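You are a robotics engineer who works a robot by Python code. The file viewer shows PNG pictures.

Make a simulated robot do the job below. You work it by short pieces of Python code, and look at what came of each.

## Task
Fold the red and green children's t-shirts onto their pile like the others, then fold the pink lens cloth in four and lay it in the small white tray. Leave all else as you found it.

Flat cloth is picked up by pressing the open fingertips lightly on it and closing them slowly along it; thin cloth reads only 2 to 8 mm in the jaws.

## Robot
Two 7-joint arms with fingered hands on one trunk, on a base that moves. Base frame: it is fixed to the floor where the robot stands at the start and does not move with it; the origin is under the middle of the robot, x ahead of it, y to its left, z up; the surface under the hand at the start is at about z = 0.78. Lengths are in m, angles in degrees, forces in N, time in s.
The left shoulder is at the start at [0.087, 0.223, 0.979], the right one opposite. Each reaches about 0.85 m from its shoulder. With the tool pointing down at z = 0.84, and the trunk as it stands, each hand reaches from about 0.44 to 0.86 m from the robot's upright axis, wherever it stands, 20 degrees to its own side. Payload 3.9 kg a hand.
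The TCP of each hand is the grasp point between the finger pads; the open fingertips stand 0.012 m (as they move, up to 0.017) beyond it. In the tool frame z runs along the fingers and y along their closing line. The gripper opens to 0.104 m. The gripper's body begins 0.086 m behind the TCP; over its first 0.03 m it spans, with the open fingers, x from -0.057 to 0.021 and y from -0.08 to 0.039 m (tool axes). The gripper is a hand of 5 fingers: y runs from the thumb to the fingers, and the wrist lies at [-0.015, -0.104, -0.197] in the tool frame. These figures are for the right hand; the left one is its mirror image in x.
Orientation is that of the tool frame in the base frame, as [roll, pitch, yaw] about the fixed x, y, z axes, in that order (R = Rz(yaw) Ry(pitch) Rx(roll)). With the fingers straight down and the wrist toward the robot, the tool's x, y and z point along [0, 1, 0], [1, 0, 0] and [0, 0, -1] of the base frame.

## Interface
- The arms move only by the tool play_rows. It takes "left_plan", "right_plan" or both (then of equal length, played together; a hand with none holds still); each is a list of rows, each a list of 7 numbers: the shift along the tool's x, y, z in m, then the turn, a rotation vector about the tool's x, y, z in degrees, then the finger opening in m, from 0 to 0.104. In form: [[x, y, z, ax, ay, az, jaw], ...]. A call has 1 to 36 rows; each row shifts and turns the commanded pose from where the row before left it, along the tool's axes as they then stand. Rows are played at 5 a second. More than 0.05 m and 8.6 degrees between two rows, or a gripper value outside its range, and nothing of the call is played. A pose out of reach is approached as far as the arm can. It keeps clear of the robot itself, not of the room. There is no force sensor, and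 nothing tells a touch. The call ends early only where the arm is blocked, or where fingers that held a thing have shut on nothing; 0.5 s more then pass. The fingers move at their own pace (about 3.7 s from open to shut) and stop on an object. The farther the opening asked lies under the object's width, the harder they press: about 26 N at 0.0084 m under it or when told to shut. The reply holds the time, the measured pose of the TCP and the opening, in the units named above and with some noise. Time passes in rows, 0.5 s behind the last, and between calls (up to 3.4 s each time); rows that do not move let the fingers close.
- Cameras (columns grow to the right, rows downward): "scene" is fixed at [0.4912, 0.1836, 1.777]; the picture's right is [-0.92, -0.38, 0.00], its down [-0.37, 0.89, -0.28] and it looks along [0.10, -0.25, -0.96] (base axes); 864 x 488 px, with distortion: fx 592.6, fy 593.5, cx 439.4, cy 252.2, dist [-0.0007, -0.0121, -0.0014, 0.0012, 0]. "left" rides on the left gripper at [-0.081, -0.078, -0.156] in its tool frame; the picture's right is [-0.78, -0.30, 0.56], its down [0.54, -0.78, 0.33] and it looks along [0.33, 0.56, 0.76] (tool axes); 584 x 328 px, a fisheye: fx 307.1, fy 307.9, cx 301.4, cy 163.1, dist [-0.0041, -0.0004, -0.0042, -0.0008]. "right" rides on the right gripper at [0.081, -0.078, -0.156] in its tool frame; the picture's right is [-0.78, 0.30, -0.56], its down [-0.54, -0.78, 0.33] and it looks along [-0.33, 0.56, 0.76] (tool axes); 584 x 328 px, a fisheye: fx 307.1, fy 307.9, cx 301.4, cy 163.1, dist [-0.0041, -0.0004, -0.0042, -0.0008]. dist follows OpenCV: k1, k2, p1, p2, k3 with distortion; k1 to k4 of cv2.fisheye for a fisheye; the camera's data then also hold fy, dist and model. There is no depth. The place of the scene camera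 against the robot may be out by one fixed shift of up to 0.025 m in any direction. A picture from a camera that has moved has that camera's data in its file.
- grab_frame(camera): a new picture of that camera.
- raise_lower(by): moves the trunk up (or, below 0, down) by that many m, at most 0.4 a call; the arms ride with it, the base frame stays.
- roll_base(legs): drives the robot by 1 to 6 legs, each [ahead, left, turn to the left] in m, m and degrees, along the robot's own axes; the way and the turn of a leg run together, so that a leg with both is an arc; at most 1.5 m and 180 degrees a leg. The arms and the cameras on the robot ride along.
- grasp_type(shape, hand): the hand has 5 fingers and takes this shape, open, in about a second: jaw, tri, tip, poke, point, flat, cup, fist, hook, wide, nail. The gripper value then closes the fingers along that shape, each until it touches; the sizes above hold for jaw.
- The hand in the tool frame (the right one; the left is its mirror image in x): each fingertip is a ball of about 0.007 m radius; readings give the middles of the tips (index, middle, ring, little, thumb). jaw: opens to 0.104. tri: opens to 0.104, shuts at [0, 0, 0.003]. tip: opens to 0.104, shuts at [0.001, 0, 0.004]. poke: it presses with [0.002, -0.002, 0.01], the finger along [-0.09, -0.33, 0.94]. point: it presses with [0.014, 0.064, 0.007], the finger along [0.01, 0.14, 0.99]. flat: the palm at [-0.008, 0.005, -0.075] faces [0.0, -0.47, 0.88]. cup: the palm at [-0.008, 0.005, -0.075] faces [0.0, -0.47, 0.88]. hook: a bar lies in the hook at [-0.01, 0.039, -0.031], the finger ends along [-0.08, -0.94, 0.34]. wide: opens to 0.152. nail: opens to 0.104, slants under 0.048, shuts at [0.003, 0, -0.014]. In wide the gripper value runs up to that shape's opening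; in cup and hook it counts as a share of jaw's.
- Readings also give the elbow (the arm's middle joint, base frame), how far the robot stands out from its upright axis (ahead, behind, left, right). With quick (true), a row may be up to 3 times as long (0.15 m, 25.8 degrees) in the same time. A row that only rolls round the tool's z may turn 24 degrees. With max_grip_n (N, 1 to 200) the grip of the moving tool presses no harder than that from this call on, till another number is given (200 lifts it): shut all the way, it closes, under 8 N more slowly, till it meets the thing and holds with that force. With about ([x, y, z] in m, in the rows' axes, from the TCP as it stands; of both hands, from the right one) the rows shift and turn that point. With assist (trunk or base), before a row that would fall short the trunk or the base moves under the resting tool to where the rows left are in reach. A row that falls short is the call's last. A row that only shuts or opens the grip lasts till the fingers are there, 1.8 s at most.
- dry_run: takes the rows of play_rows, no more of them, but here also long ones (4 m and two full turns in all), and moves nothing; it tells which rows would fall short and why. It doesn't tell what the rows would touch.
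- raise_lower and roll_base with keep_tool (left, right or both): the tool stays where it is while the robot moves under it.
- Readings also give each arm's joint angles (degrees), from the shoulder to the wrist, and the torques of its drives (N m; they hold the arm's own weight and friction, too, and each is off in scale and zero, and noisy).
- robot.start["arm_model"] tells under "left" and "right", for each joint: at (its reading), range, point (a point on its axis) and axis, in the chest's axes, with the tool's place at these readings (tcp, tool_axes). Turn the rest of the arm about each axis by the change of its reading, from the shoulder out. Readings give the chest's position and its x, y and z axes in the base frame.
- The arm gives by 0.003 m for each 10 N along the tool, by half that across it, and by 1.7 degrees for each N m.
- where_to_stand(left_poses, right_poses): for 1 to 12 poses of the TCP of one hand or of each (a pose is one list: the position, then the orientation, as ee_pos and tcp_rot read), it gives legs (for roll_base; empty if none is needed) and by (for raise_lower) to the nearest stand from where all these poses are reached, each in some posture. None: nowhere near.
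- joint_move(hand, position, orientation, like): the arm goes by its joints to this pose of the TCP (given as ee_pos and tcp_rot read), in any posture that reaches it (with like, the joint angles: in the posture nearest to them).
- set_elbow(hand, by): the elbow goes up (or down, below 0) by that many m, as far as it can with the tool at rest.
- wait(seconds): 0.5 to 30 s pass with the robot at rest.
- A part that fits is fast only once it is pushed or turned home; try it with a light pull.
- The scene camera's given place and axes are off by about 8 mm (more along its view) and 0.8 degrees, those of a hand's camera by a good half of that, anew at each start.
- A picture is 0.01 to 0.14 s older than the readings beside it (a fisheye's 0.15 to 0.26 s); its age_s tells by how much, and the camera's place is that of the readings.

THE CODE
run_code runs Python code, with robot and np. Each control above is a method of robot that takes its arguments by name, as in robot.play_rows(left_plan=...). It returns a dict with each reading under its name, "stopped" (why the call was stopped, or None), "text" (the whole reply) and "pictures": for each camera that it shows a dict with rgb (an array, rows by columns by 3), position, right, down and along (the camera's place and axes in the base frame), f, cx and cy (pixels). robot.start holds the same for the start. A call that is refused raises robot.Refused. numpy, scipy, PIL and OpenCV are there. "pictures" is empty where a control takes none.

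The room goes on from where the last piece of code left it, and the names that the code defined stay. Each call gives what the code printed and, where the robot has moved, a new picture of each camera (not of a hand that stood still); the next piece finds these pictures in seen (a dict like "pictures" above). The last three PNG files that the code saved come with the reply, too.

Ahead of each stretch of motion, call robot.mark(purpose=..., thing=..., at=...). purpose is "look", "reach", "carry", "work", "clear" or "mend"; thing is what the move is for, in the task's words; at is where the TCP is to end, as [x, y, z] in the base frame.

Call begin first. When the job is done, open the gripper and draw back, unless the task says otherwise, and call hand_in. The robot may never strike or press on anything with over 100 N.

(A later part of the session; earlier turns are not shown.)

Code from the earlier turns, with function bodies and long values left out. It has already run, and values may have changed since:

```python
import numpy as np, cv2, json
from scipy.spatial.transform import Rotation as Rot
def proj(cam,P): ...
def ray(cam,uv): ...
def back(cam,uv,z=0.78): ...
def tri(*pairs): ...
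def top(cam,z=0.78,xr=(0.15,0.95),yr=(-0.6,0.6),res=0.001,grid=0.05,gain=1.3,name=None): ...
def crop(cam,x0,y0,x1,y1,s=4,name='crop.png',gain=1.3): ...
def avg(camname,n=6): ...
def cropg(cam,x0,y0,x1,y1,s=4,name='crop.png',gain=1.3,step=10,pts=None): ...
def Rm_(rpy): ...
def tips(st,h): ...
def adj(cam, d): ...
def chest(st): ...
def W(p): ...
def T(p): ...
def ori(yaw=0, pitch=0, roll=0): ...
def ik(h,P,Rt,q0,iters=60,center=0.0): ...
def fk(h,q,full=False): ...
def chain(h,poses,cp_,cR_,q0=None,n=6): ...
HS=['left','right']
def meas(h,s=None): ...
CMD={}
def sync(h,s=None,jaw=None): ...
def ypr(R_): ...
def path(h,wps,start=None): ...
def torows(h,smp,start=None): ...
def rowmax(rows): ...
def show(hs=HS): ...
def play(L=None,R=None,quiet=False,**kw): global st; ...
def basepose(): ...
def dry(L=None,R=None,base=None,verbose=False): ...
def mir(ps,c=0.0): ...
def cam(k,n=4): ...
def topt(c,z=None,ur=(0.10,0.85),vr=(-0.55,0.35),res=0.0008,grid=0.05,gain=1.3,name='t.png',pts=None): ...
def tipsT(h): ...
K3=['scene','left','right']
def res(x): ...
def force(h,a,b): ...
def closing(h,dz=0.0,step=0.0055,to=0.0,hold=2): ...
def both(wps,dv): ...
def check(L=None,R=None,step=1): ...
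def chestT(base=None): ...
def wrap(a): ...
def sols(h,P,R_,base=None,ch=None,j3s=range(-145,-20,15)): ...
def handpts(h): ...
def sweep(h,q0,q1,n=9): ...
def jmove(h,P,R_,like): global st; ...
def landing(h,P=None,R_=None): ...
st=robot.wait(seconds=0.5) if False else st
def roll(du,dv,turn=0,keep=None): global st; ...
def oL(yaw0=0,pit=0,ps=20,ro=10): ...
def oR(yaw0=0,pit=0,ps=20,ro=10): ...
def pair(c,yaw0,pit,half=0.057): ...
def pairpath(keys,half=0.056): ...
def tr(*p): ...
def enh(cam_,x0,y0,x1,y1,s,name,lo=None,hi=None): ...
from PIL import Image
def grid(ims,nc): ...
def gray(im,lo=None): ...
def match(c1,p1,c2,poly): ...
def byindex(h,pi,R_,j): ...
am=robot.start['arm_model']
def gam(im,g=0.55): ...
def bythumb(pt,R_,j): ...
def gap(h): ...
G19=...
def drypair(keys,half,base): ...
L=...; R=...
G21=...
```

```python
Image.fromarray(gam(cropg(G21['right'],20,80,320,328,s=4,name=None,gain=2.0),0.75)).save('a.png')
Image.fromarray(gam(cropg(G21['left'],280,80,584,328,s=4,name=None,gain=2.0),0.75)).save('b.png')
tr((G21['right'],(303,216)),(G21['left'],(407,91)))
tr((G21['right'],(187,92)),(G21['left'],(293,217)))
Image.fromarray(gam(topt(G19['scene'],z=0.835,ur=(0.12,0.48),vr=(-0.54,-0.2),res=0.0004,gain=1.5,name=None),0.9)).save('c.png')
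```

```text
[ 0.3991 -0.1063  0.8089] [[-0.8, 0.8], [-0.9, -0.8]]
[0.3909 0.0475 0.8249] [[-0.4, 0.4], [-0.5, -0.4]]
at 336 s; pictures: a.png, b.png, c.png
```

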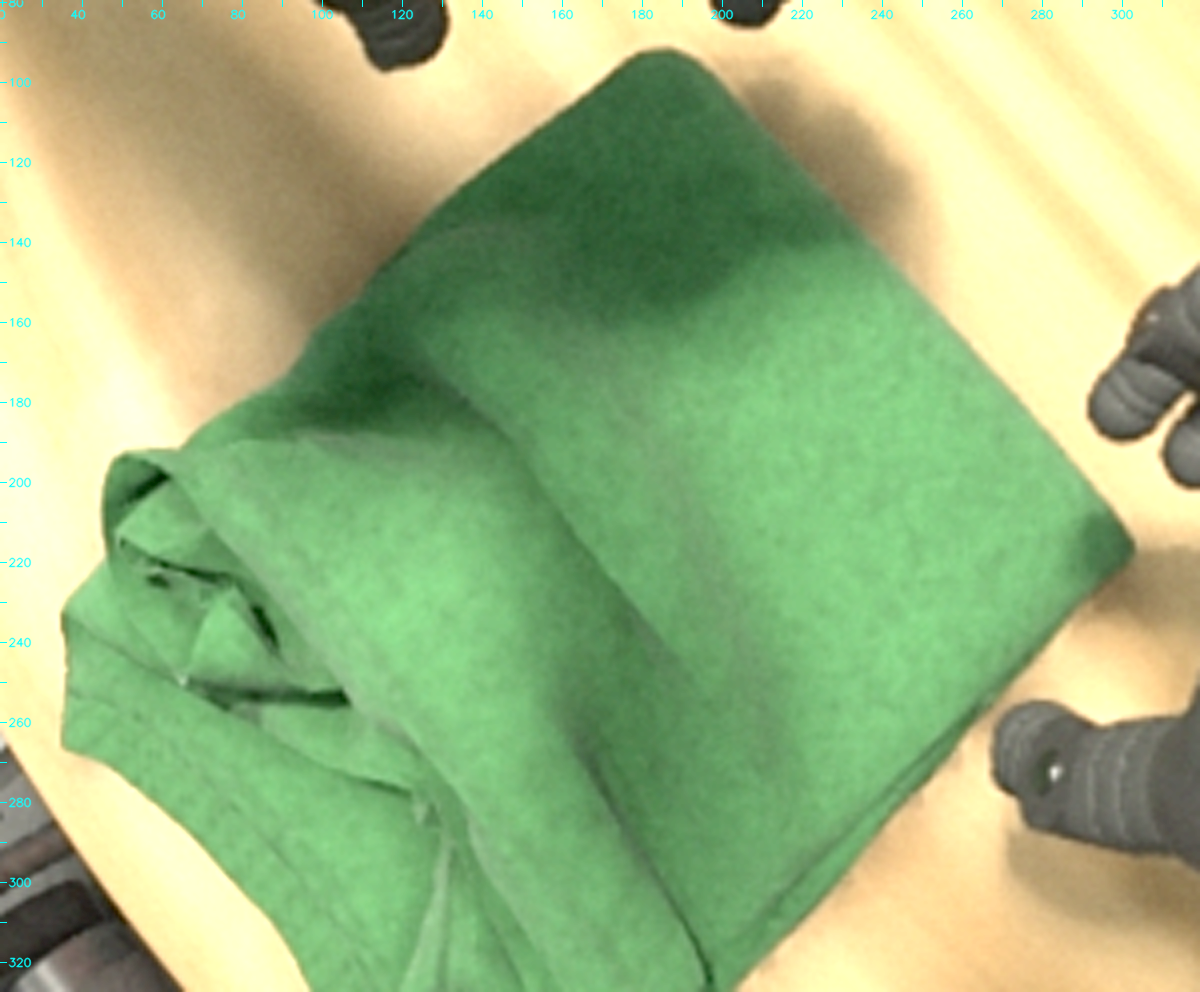

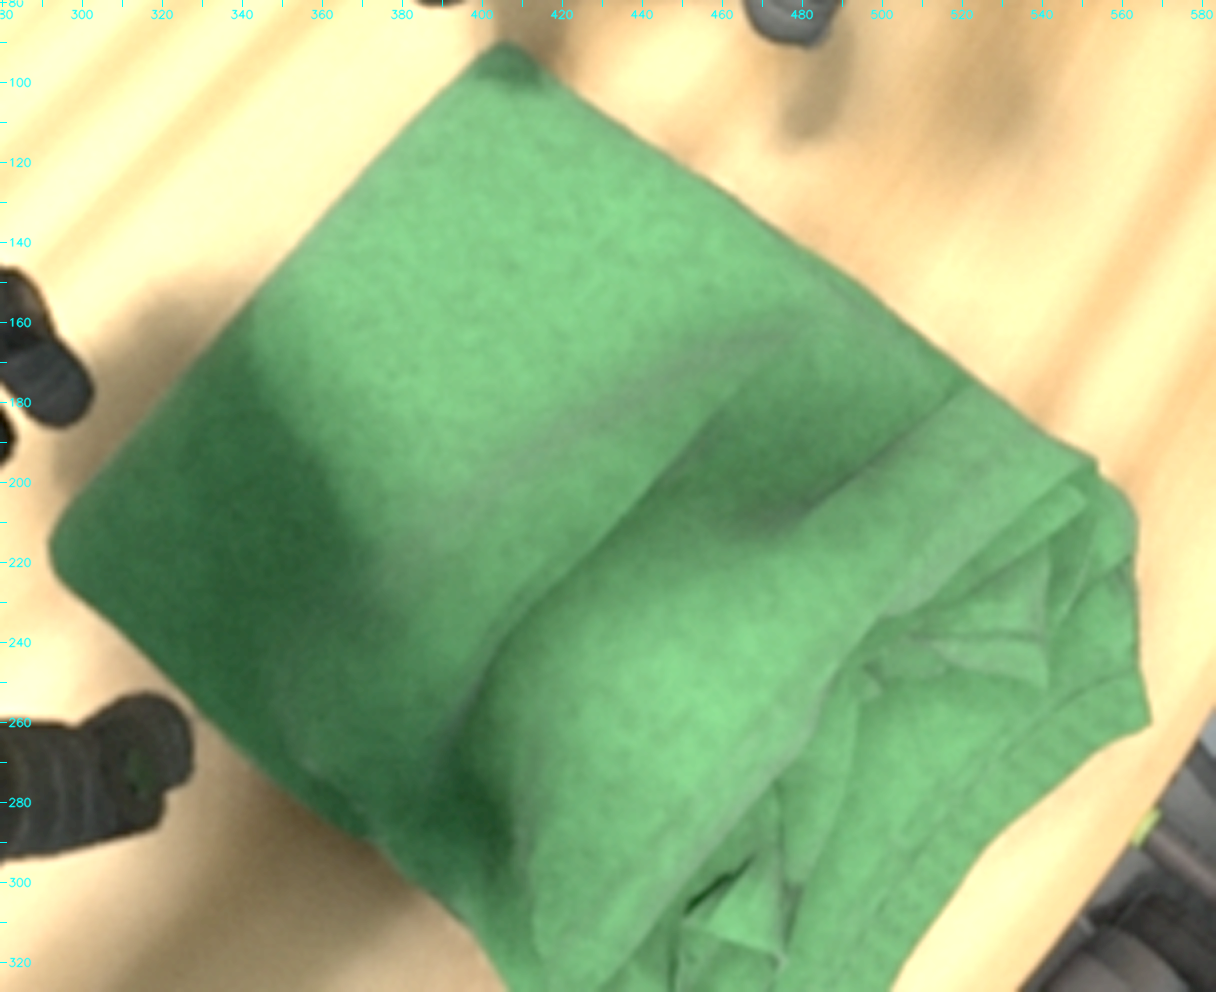

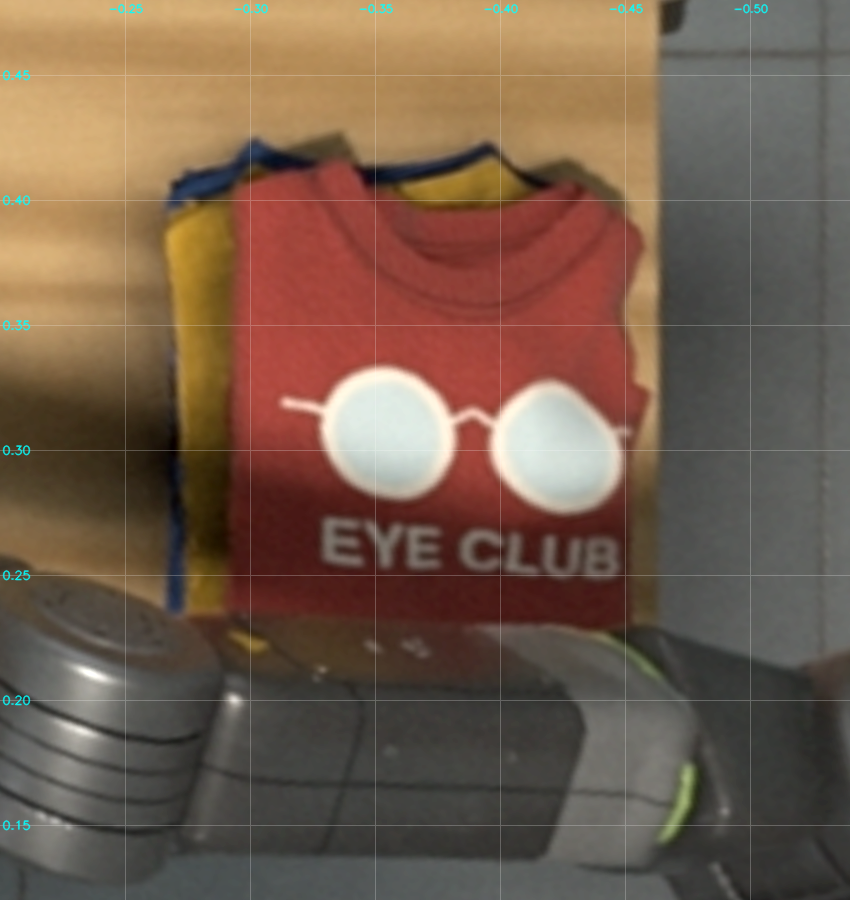

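```python
robot.mark(purpose='reach',thing='folded green t-shirt',at=W([0.393,-0.086,0.7925]).tolist())
L,R=pairpath([(4,[0.394,-0.030,0.838],0,-6,0.052),(4,[0.394,-0.030,0.7925],0,-6,0.052),(9,[0.390,-0.030,0.7925],0,-6,0.0),(2,[0.390,-0.030,0.7925],0,-6,0.0)],0.056)
if check(L,R):
    play(L,R,max_grip_n=18); print(gap('left'),gap('right'))
    if min(st['left_opening'],st['right_opening'])>0.006:
        robot.mark(purpose='carry',thing='folded green t-shirt',at=W([0.234,-0.427,0.873]).tolist())
        L,R=pairpath([(4,[0.378,-0.030,0.845],0,-3,0.0),(6,[0.37,-0.04,0.96],0,8,0.0),(7,[0.41,-0.13,1.05],0,22,0.0)],0.056)
        if check(L,R): play(L,R,max_grip_n=18); print(gap('left'),gap('right'))
```

```text
dry: every row is in reach
left pos [0.3918 0.0254 0.7952] ypr [-20.2  -5.8  -9.9] err mm [ 1.8 -0.6  2.7] open 0.0106 q [  81   37 -114  101   43  -40   77] elbow [0.24 0.35 1.14]
right pos [ 0.3911 -0.086   0.7959] ypr [19.9 -5.8 10. ] err mm [ 1.1 -0.   3.4] open 0.012 q [ 44  24 -61  93  39 -64  35] elbow [ 0.12 -0.39  0.98]
t 341.0 stopped None chest [-0.0971, -0.035, 1.2005]
(array([0.021 , 0.0235]), [[-0.0067, 0.0138, 0.0035], [0.0111, 0.0131, 0.0041], [-0.0017, -0.0064, 0.0009]]) (array([0.0211, 0.024 ]), [[0.0054, 0.0143, 0.0043], [-0.0106, 0.0139, 0.003], [0.0024, -0.006, -0.0004]])
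dry: every row is in reach
left pos [ 0.4097 -0.0738  1.0497] ypr [-20.1  22.2 -10. ] err mm [-0.3  0.2 -0.3] open 0.0086 q [ 97  32 -98 121  31 -67  96] elbow [0.26 0.32 1.23]
right pos [ 0.4097 -0.187   1.0505] ypr [20.1 22.1 10. ] err mm [-0.3 -1.   0.5] open 0.0086 q [ 50  45 -40 122  46 -65  39] elbow [ 0.09 -0.49  1.05]
t 345.4 stopped None chest [-0.0965, -0.0363, 1.2002]
(array([0.0212, 0.0228]), [[-0.0058, 0.0125, 0.0045], [0.0107, 0.0108, 0.0038], [-0.0018, -0.0082, 0.0022]]) (array([0.0216, 0.0229]), [[0.0062, 0.0129, 0.004], [-0.0105, 0.0106, 0.0037], [0.0024, -0.0082, 0.0015]])
at 346 s; pictures: scene, right, left
```

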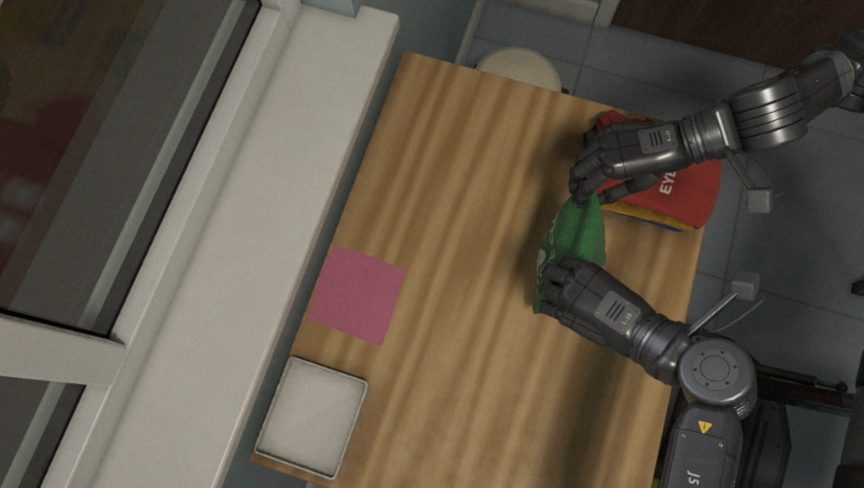

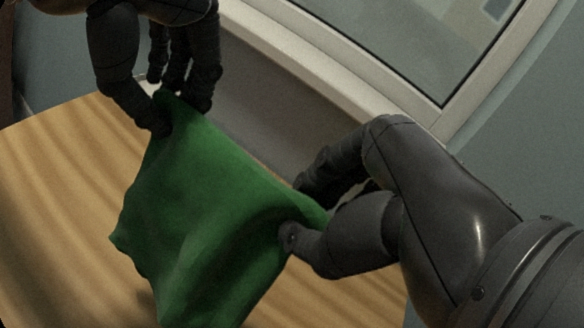

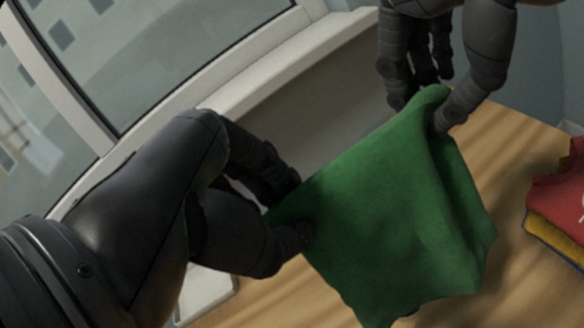

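```python
b=(-0.055,-0.17,-5)
r=drypair([([0.433,-0.268,1.05],0,22),([0.435,-0.371,1.05],0,33),([0.39,-0.371,1.015],0,33),([0.33,-0.371,0.965],0,33),([0.27,-0.371,0.91],0,33),([0.234,-0.371,0.873],0,33),([0.19,-0.371,0.875],0,14),([0.19,-0.371,0.93],0,5)],0.056,b)
if 'every row is in reach' in r['text']:
    roll(0.023,-0.138)
    for h in HS: CMD[h][2]=0.0
    L,R=pairpath([(6,[0.438,-0.371,1.052],0,33,0.0)],0.056)
    if not st['stopped'] and check(L,R):
        play(L,R,max_grip_n=18); print(gap('left'),gap('right'))
        G22={k:cam(k,3) for k in K3}
```

```text
(-0.055, -0.17, -5) | right hand would fall short: row 8 (row 8: joint 1, 4 at its end (1 is at the shoulder); short by 0.047 m and 7.0 degrees; the last pose is in reach with the trunk moved by 0.05 m; with assist the robot looks for a place from whic
at 346 s; pictures: scene
```

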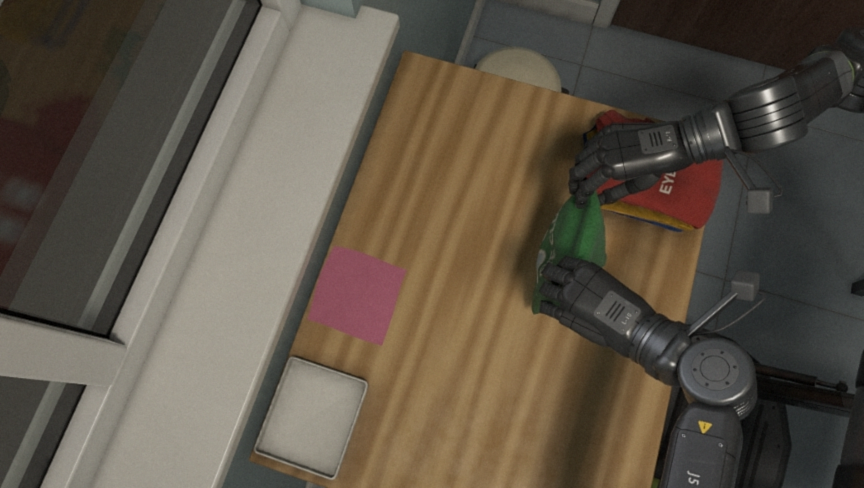

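```python
b=(-0.078,-0.162,-5)
r=drypair([([0.44,-0.371,1.052],0,33),([0.39,-0.371,1.015],0,33),([0.33,-0.371,0.965],0,33),([0.27,-0.371,0.91],0,33),([0.234,-0.371,0.873],0,33),([0.19,-0.371,0.875],0,14),([0.195,-0.371,0.92],0,0)],0.056,b)
if 'every row is in reach' in r['text']:
    L,R=pairpath([(6,[0.44,-0.241,1.055],0,33,0.0)],0.056)
    if check(L,R) and play(L,R,max_grip_n=18):
        roll(0.0,-0.130)
        for h in HS: CMD[h][2]=0.0
        show(); print(gap('left'),gap('right'))
        G22={k:cam(k,3) for k in K3}
```

```text
(-0.078, -0.162, -5) | every row is in reach
dry: every row is in reach
left pos [ 0.4392 -0.1846  1.0544] ypr [-19.9  32.8  -9.9] err mm [-0.8  0.4 -0.6] open 0.0086 q [ 93  12 -99 105  17 -72 104] elbow [0.29 0.21 1.21]
right pos [ 0.4397 -0.2973  1.0555] ypr [19.9 33.  10. ] err mm [-0.3 -0.3  0.5] open 0.0086 q [ 40  60 -33 114  56 -38  27] elbow [ 0.02 -0.54  1.08]
t 348.0 stopped None chest [-0.0966, -0.0373, 1.2012]
base [-0.077 -0.16   0.   ] -4.9 None
left pos [ 0.4392 -0.3173  1.0544] ypr [-20.   32.8  -9.7] err mm [0. 0. 0.] open 0.0086 q [ 93  12 -99 105  17 -72 104] elbow [0.29 0.08 1.21]
right pos [ 0.4395 -0.4303  1.0543] ypr [19.9 32.9 10.1] err mm [0. 0. 0.] open 0.0086 q [ 40  60 -33 114  56 -38  27] elbow [ 0.01 -0.67  1.08]
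t 349.9 stopped None chest [-0.085, -0.1683, 1.2012]
(array([0.0212, 0.0228]), [[-0.0058, 0.0125, 0.0045], [0.0107, 0.0108, 0.0038], [-0.0018, -0.0082, 0.0022]]) (array([0.0216, 0.0229]), [[0.0062, 0.0129, 0.004], [-0.0105, 0.0106, 0.0037], [0.0024, -0.0082, 0.0015]])
at 351 s; pictures: scene, right, left
```

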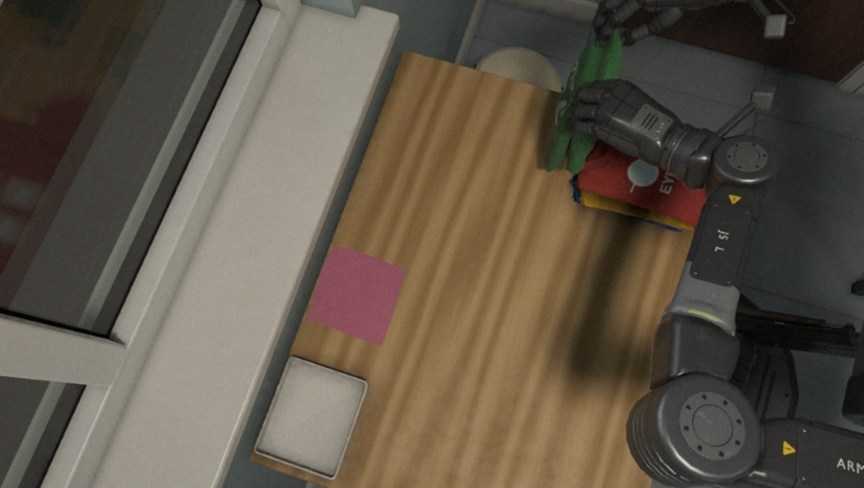

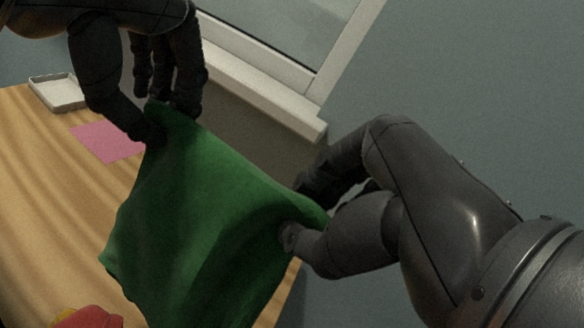

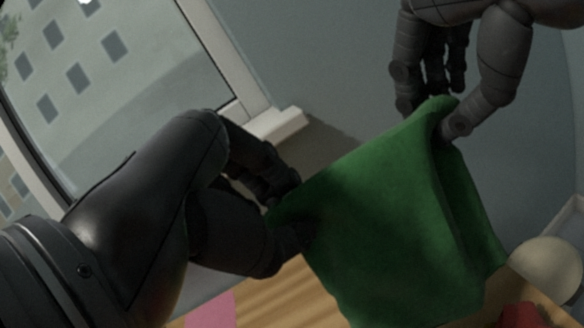

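```python
Image.fromarray(gam(cropg(G22['scene'],530,20,660,215,s=6,name=None,gain=1.8),0.8)).save('a.png')
tr((G22['right'],(99,258)),(G22['scene'],(571,170)))
for z in (0.85,0.87,0.89): print(z,T(back(G22['scene'],np.array([[548,169],[571,170]]),z)).round(3).tolist(),T(back(G22['left'],np.array([[508,262],[484,292]]),z)).round(3).tolist())
```

```text
[ 0.4279 -0.2895  0.8961] [[3.7, -0.7], [1.6, 2.0]]
0.85 [[0.465, -0.305, 0.85], [0.427, -0.315, 0.85]] [[0.437, -0.473, 0.85], [0.43, -0.429, 0.85]]
0.87 [[0.466, -0.295, 0.87], [0.429, -0.305, 0.87]] [[0.427, -0.464, 0.87], [0.42, -0.422, 0.87]]
0.89 [[0.467, -0.286, 0.89], [0.431, -0.295, 0.89]] [[0.416, -0.454, 0.89], [0.41, -0.416, 0.89]]
at 351 s; pictures: a.png
```

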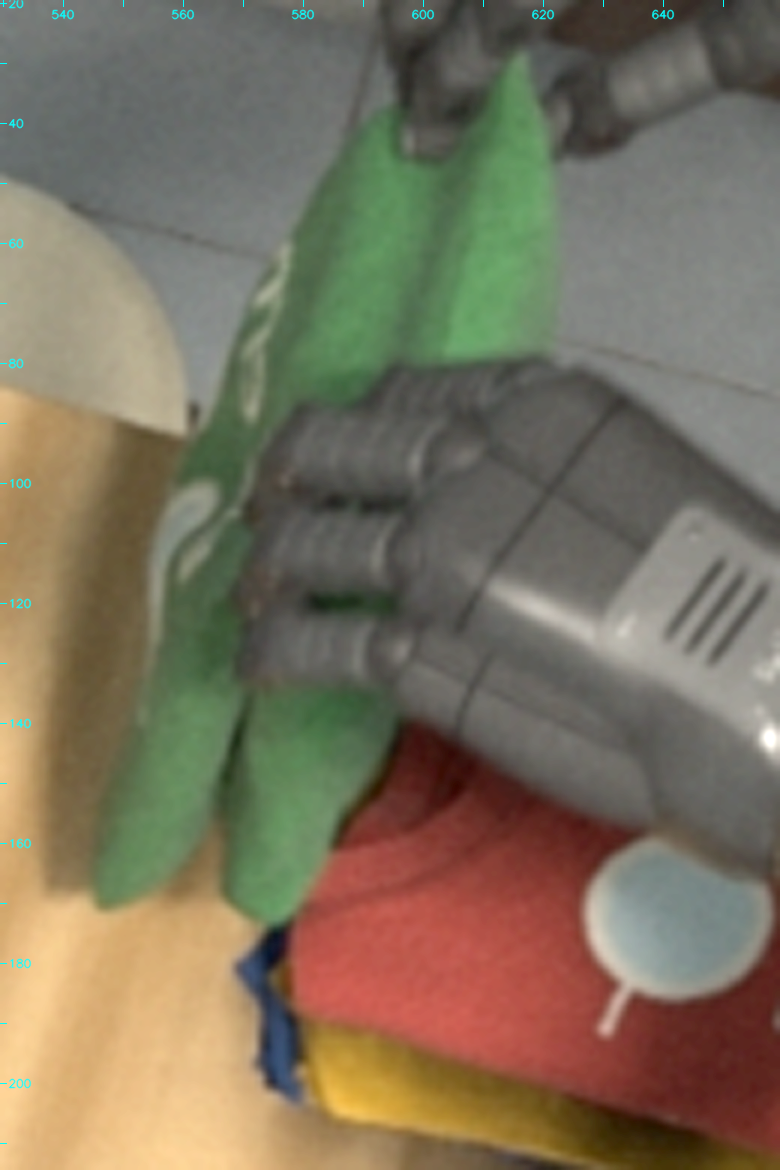

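```python
robot.mark(purpose='carry',thing='folded green t-shirt onto the pile',at=W([0.237,-0.429,0.873]).tolist())
L,R=pairpath([(4,[0.397,-0.373,1.005],0,33,0.0),(4,[0.335,-0.373,0.952],0,33,0.0),(4,[0.277,-0.373,0.905],0,33,0.0),(5,[0.238,-0.372,0.873],0,33,0.0)],0.0565)
if check(L,R):
    play(L,R,max_grip_n=18); print(gap('left'),gap('right'))
    G23={k:cam(k,3) for k in K3}
    Image.fromarray(gam(topt(G23['scene'],z=0.855,ur=(0.12,0.48),vr=(-0.54,-0.2),res=0.0004,gain=1.6,name=None),0.9)).save('a.png')
```

```text
dry: every row is in reach
left pos [ 0.2385 -0.3145  0.8729] ypr [-20.   33.2 -10.1] err mm [ 0.5  1.  -0.1] open 0.0088 q [  57    4 -111  115  -21  -99  108] elbow [0.22 0.04 1.01]
right pos [ 0.2384 -0.4269  0.8735] ypr [19.9 33.1 10.1] err mm [0.4 1.6 0.5] open 0.0086 q [-38  58   2 130  14  -9  42] elbow [-0.2  -0.65  1.05]
t 355.7 stopped None chest [-0.0871, -0.1669, 1.2007]
(array([0.0212, 0.0228]), [[-0.0058, 0.0125, 0.0045], [0.0107, 0.0108, 0.0038], [-0.0018, -0.0082, 0.0022]]) (array([0.0216, 0.0229]), [[0.0062, 0.0129, 0.004], [-0.0105, 0.0106, 0.0037], [0.0024, -0.0082, 0.0015]])
at 356 s; pictures: scene, right, left, a.png
```

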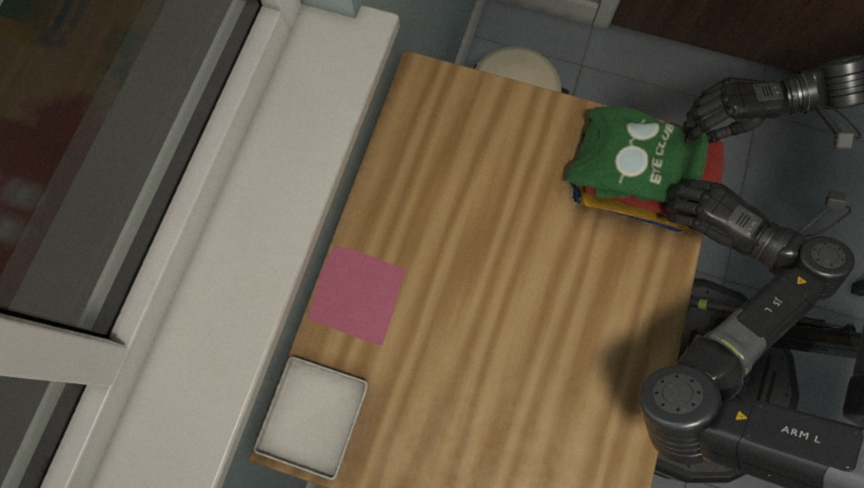

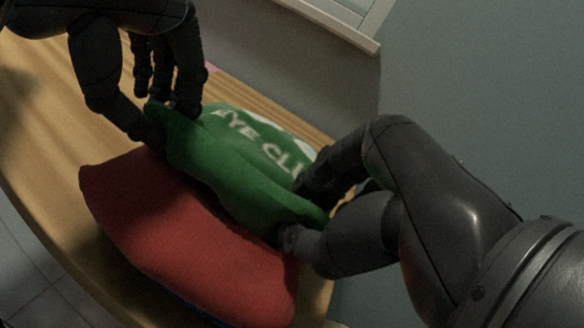

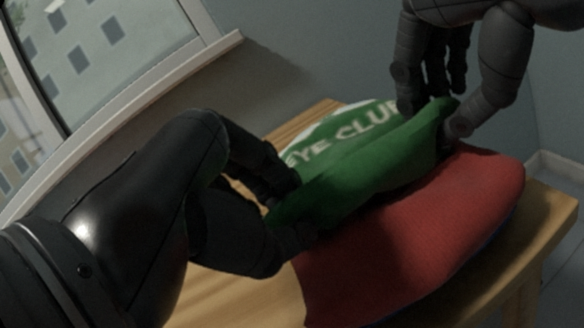

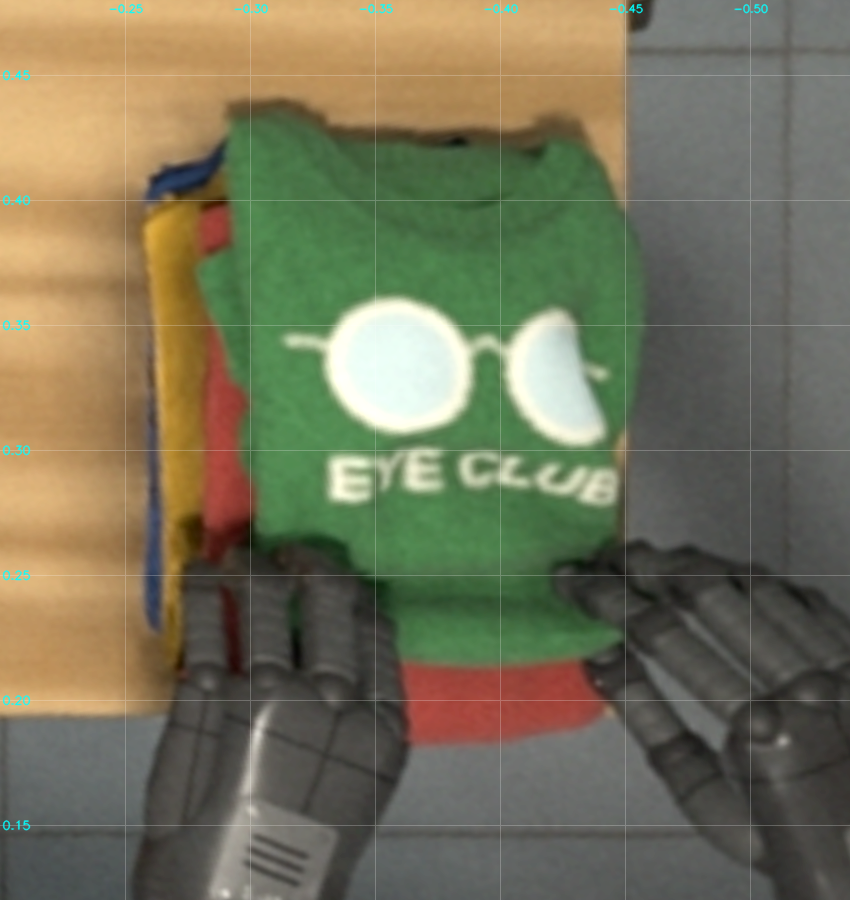

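```python
robot.mark(purpose='clear',thing='folded green t-shirt',at=W([0.21,-0.43,0.94]).tolist())
L,R=pairpath([(3,[0.225,-0.371,0.873],0,27,0.0),(3,[0.219,-0.371,0.877],0,20,0.024),(3,[0.192,-0.371,0.882],0,10,0.036),(3,[0.197,-0.371,0.92],0,0,0.04),(3,[0.235,-0.371,0.95],0,0,0.04)],0.0575)
if check(L,R):
    play(L,R,max_grip_n=18)
    G24={k:cam(k,4) for k in K3}
    Image.fromarray(gam(topt(G24['scene'],z=0.86,ur=(0.12,0.48),vr=(-0.54,-0.2),res=0.0004,gain=1.6,name=None),0.9)).save('a.png')
```

```text
dry: every row is in reach
left pos [ 0.2363 -0.3118  0.9501] ypr [-20.    0.4  -9.9] err mm [1.3 1.7 0.1] open 0.0388 q [  61    4  -78  119   28 -100   85] elbow [0.24 0.04 1.04]
right pos [ 0.2359 -0.4267  0.9505] ypr [20.1 -0.   9.8] err mm [0.9 1.8 0.5] open 0.0383 q [-43  99  28 137  66 -38  40] elbow [-0.05 -0.71  1.23]
t 359.9 stopped None chest [-0.0862, -0.167, 1.2011]
at 360 s; pictures: scene, right, left, a.png
```

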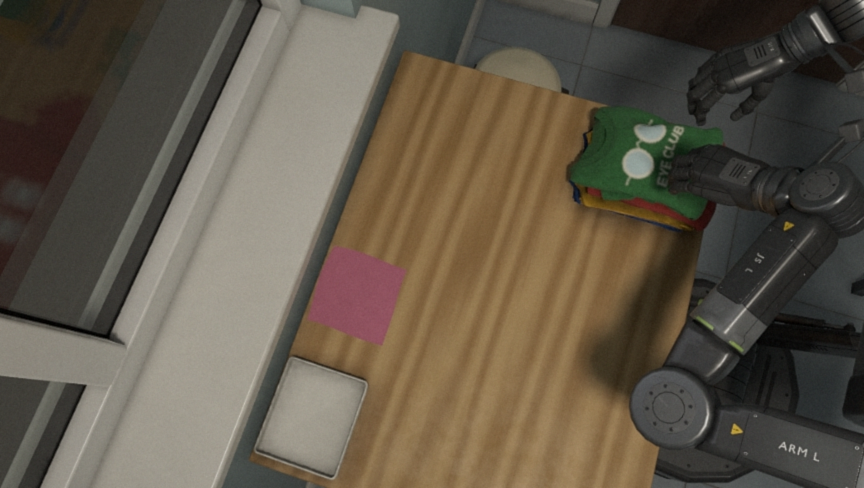

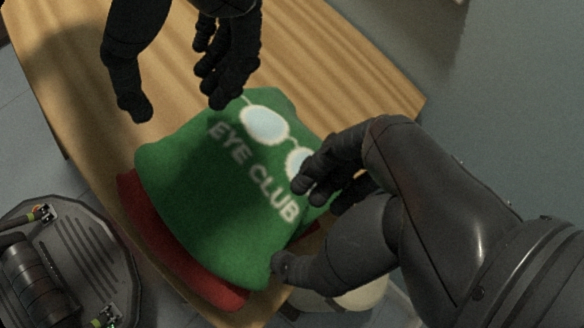

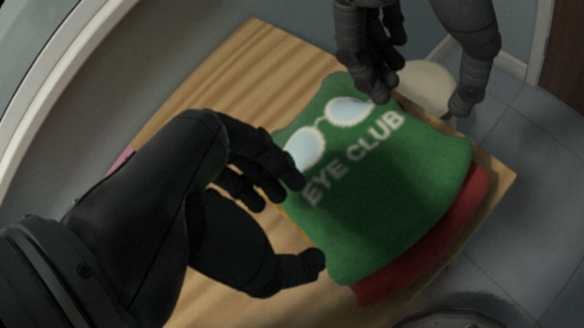

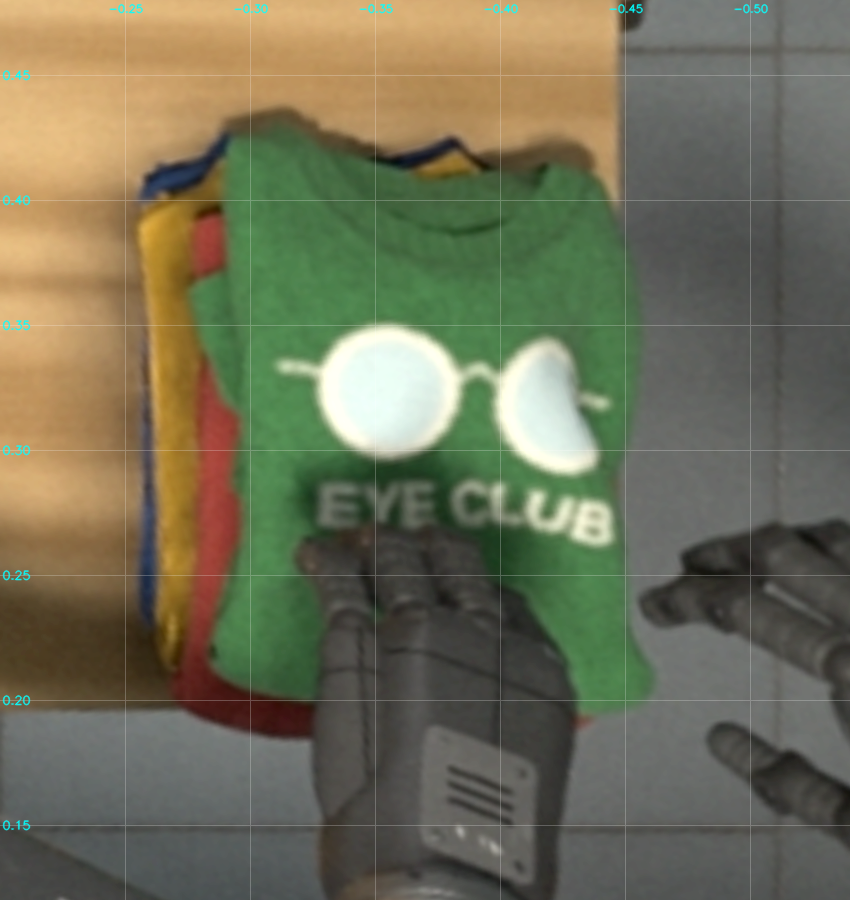

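```python
Image.fromarray(gam(cropg(G24['right'],105,70,345,325,s=4,name=None,gain=1.8),0.8)).save('a.png')
Image.fromarray(gam(cropg(G24['left'],255,55,505,315,s=4,name=None,gain=1.8),0.8)).save('b.png')
Image.fromarray(gam(cropg(G24['scene'],555,95,740,240,s=6,name=None,gain=1.8),0.8)).save('c.png')
```

```text
at 360 s; pictures: a.png, b.png, c.png
```

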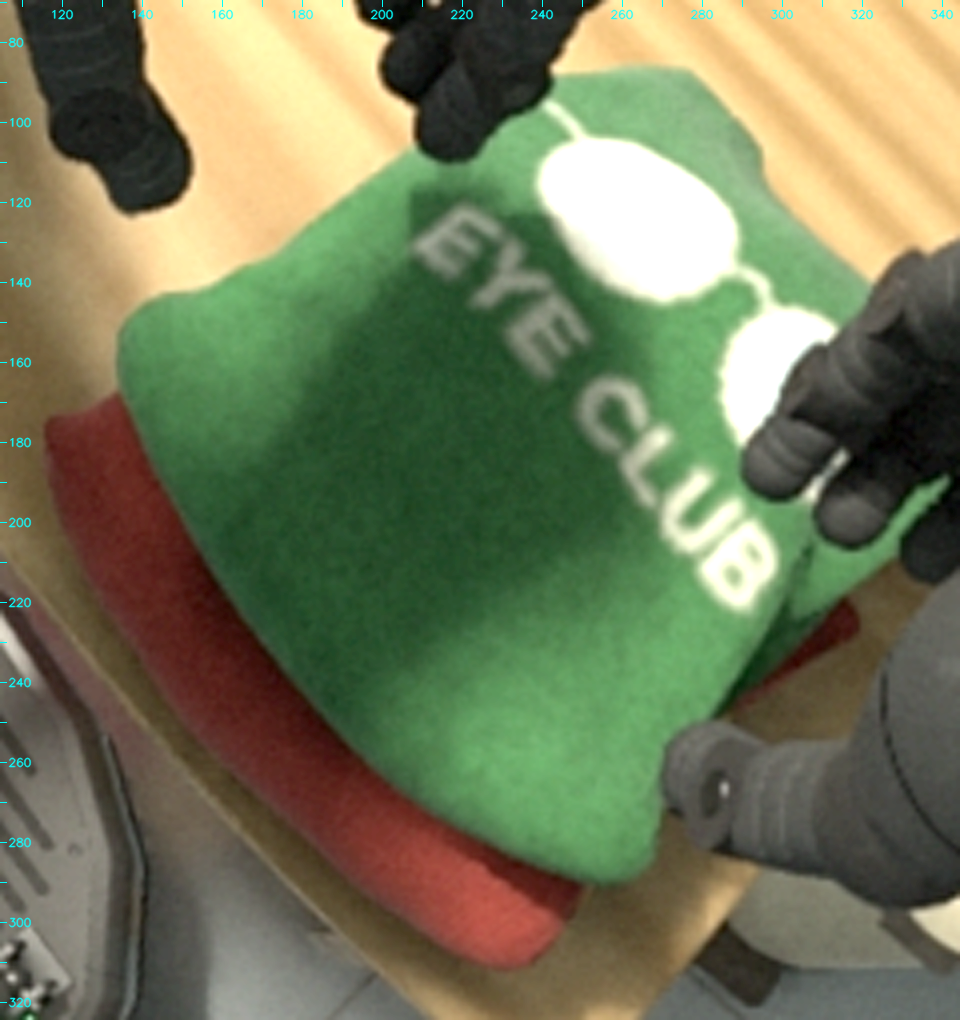

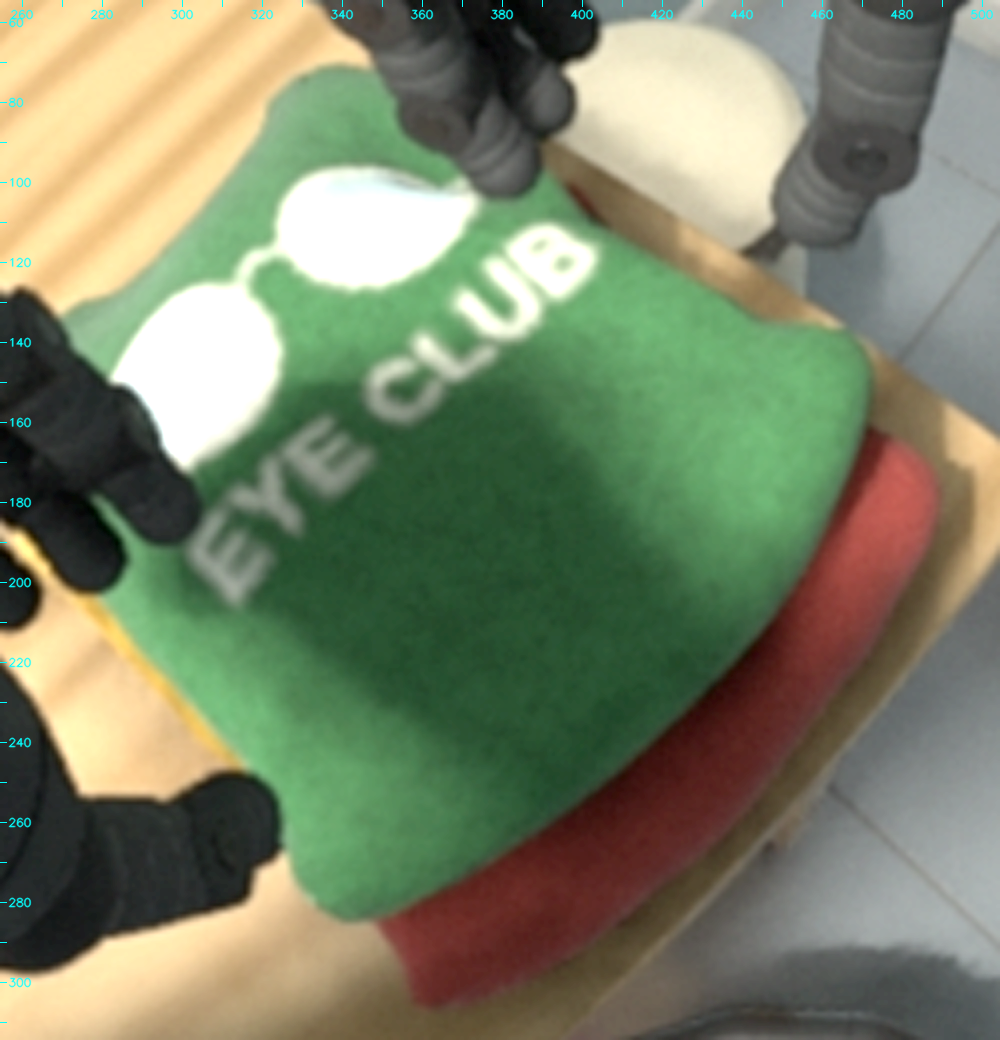

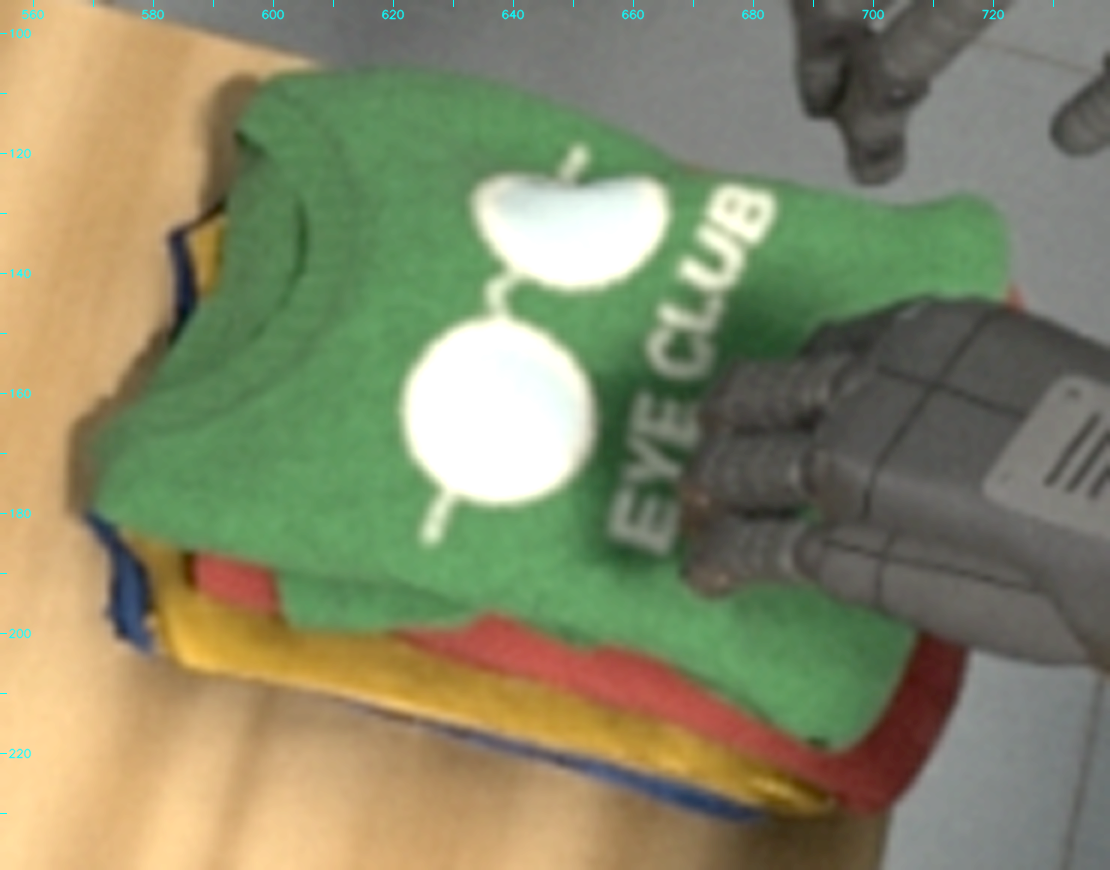

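```python
r_,l_,s_=G24['right'],G24['left'],G24['scene']
print('bridge');tr((r_,(293,138)),(l_,(317,118.5)),(s_,(636.5,143)))
print('C');tr((r_,(258,174)),(l_,(355,152)),(s_,(667,154)))
print('B');tr((r_,(289,212)),(l_,(394,119)),(s_,(678.5,129.5)))
print('E');tr((r_,(218,129)),(l_,(312,194)),(s_,(661,183)))
print('green near L');tr((r_,(136,150)),(l_,(337,282)),(s_,(694,219)))
print('green near R');tr((r_,(262,288)),(l_,(469,140)),(s_,(720,129)))
print('red near L');tr((r_,(116,176)),(l_,(360,305)),(s_,(699,229)))
print('red near R');tr((r_,(233,311)),(l_,(488,174)))
```

```text
bridge
[ 0.337  -0.3778  0.8836] [[2.9, 2.0], [-2.6, 2.5], [0.7, 0.1]]
C
[ 0.2836 -0.3786  0.8758] [[1.4, 0.8], [-1.3, 2.1], [0.3, -0.5]]
B
[ 0.2752 -0.4237  0.8821] [[2.1, 1.4], [-1.8, 1.5], [0.5, 0.2]]
E
[ 0.2834 -0.3232  0.8793] [[1.6, 2.2], [-2.9, 2.7], [0.3, -0.7]]
green near L
[ 0.2145 -0.2859  0.8614] [[1.7, 2.4], [-3.1, 2.8], [0.2, -0.6]]
green near R
[ 0.2087 -0.4487  0.8794] [[1.5, -0.1], [-0.7, 2.7], [0.4, -0.8]]
red near L
[ 0.1912 -0.2831  0.8316] [[3.6, 1.5], [-2.3, 1.8], [1.4, 0.6]]
red near R
[ 0.1816 -0.4466  0.8556] [[0.7, -0.9], [0.9, 0.7]]
at 360 s; pictures: none, as the robot has not moved
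```

```python
def tl(t): return Rot.from_euler('y',-t,degrees=True).as_matrix()
def pr(c,t,half=0.055,yw=24,ro=6,yaw0=0):
    Rz=Rot.from_euler('z',yaw0,degrees=True).as_matrix(); d=Rz@np.array([0,half,0])
    return (np.array(c)+d,Rz@tl(t)@ori(-yw,0,-ro)),(np.array(c)-d,Rz@tl(t)@ori(yw,0,ro))
def prpath(keys,**kw):
    Lw=[];Rw=[]
    for k in keys:
        n,c,t,j=k[:4]; kk=dict(kw); kk.update(k[4] if len(k)>4 else {})
        a,b=pr(c,t,**kk); Lw.append((n,a[0],a[1],j)); Rw.append((n,b[0],b[1],j))
    return path('left',Lw),path('right',Rw)
print(ypr(pr([0,0,0],10)[0][1]))
b=(0.02,-0.03,-5)
ks=[([0.5,-0.013,0.93],0),([0.655,-0.013,0.84],6),([0.662,-0.013,0.787],6),([0.645,-0.013,0.787],11),([0.40,-0.013,0.80],5),([0.45,-0.013,0.84],-15),([0.51,-0.013,0.80],-40),([0.55,-0.013,0.80],-40)]
r=dry([pr(c,t)[0] for c,t in ks],[pr(c,t)[1] for c,t in ks],base=b)
```

```text
[-24.6   9.1  -1.9]
(0.02, -0.03, -5) | right hand would fall short: row 1, 2, 3, 4, 5, 6, 7, 8 (row 1: joint 1, 2 at its end (1 is at the shoulder); short by 0.084 m and 2.0 degrees; the last pose is in reach with the trunk moved by -0.15 m; with assist the robot looks
at 360 s; pictures: scene
```

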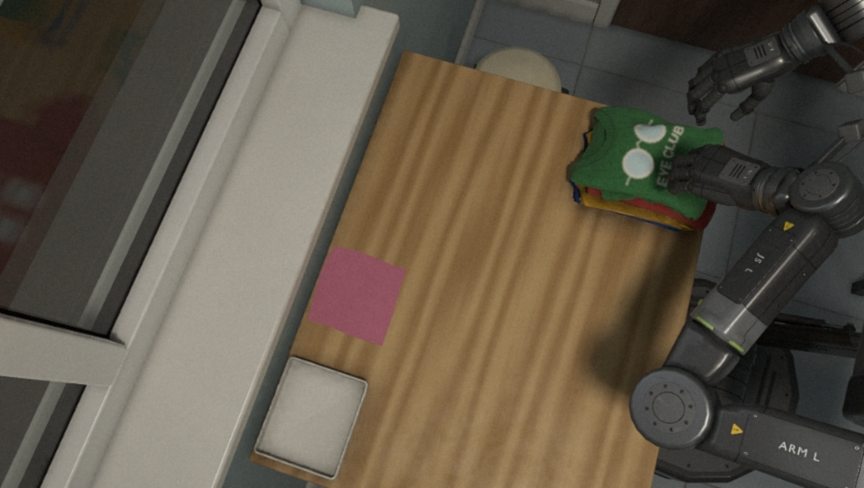

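```python
print(am['right']['range'])
for mid in ([([0.33,-0.43,0.95],oR(0,25)),([0.42,-0.33,0.94],oR(0,20))],[([0.36,-0.45,0.95],oR(0,10)),([0.45,-0.36,0.94],oR(0,15))],[([0.28,-0.42,0.945],oR(0,35)),([0.42,-0.33,0.94],oR(0,25))]):
    r=dry(R=mid+[([0.50,-0.20,0.90],pr([0,0,0],6)[1][1]),([0.565,-0.198,0.79],pr([0,0,0],6)[1][1])])
```

```text
[[-66.0, 170.0], [-23.0, 147.0], [-147.0, 147.0], [2.0, 144.0], [-164.0, 164.0], [-115.0, 115.0], [-172.0, 172.0]]
None | right hand would fall short: row 3, 4 (row 3: joint 1, 2 at its end (1 is at the shoulder); short by 0.128 m and 14.0 degrees; another posture of the arm reaches the last pose; with assist the robot looks for a place from which th
None | right hand would fall short: row 3, 4 (row 3: joint 1, 2 at its end (1 is at the shoulder); short by 0.137 m and 11.0 degrees; another posture of the arm reaches the last pose; with assist the robot looks for a place from which th
None | every row is in reach
at 360 s; pictures: scene
```

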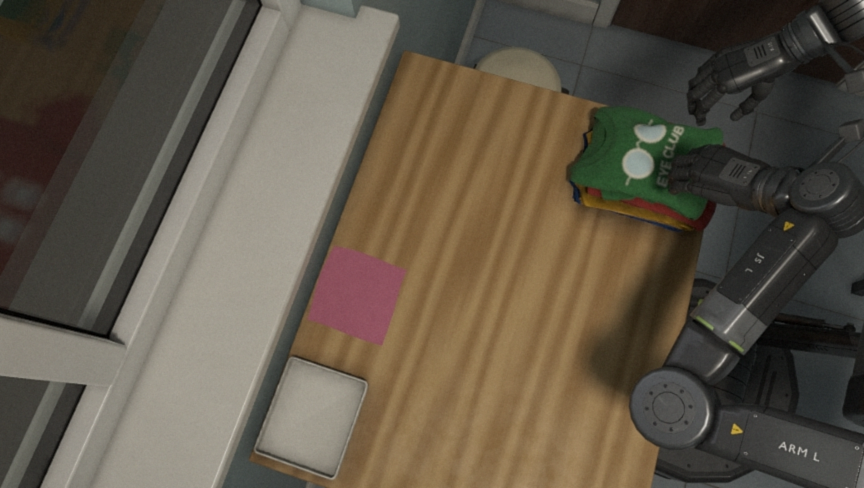

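```python
robot.mark(purpose='reach',thing='pink lens cloth',at=W([0.655,-0.068,0.84]).tolist())
a,bb=pr([0.49,-0.143,0.915],12)
R=path('right',[(6,[0.28,-0.42,0.947],oR(0,35),0.04),(7,[0.41,-0.325,0.94],oR(0,25),0.036),(7,bb[0],bb[1],0.032)])
L=path('left',[(6,[0.31,-0.27,0.96],oL(0,10),0.04),(7,[0.42,-0.16,0.945],oL(0,12),0.036),(7,a[0],a[1],0.032)])
if check(L,R) and play(L,R):
    b=(0.02,-0.03,-5)
    r=dry([pr(c,t)[0] for c,t in ks[1:]],[pr(c,t)[1] for c,t in ks[1:]],base=b)
    print(r['text'][:900])
```

```text
dry: every row is in reach
left pos [ 0.491  -0.0863  0.9148] ypr [-24.5  11.3  -1.5] err mm [ 1.   1.7 -0.2] open 0.0329 q [ 65  42 -75 101  37 -53  48] elbow [0.21 0.25 1.09]
right pos [ 0.4911 -0.197   0.9155] ypr [24.6 11.   0.9] err mm [1.1 1.  0.5] open 0.0313 q [ 58  20 -62  90  34 -60  33] elbow [ 0.18 -0.5   1.04]
t 365.1 stopped None chest [-0.0845, -0.1639, 1.2014]
(0.02, -0.03, -5) | right hand would fall short: row 7 (row 7: the arm is stretched; short by 0.007 m and 0.0 degrees; the last pose is in reach with the trunk moved by -0.15 m; with assist the robot looks for a place from which the rows are in reach
right hand would fall short: row 7 (row 7: the arm is stretched; short by 0.007 m and 0.0 degrees; the last pose is in reach with the trunk moved by -0.15 m; with assist the robot looks for a place from which the rows are in reach)
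left fingertips at the last pose, as now bent (base frame): [[0.473, -0.06, 0.786], [0.476, -0.045, 0.78], [0.482, -0.03, 0.777], [0.494, -0.014, 0.779], [0.439, -0.038, 0.812]]
right fingertips at the last pose, as now bent (base frame): [[0.48, -0.14, 0.786], [0.486, -0.155, 0.78], [0.494, -0.17, 0.777], [0.509, -0.182, 0.779], [0.452, -0.167, 0.812]]
at 365 s; pictures: scene, right, left
```

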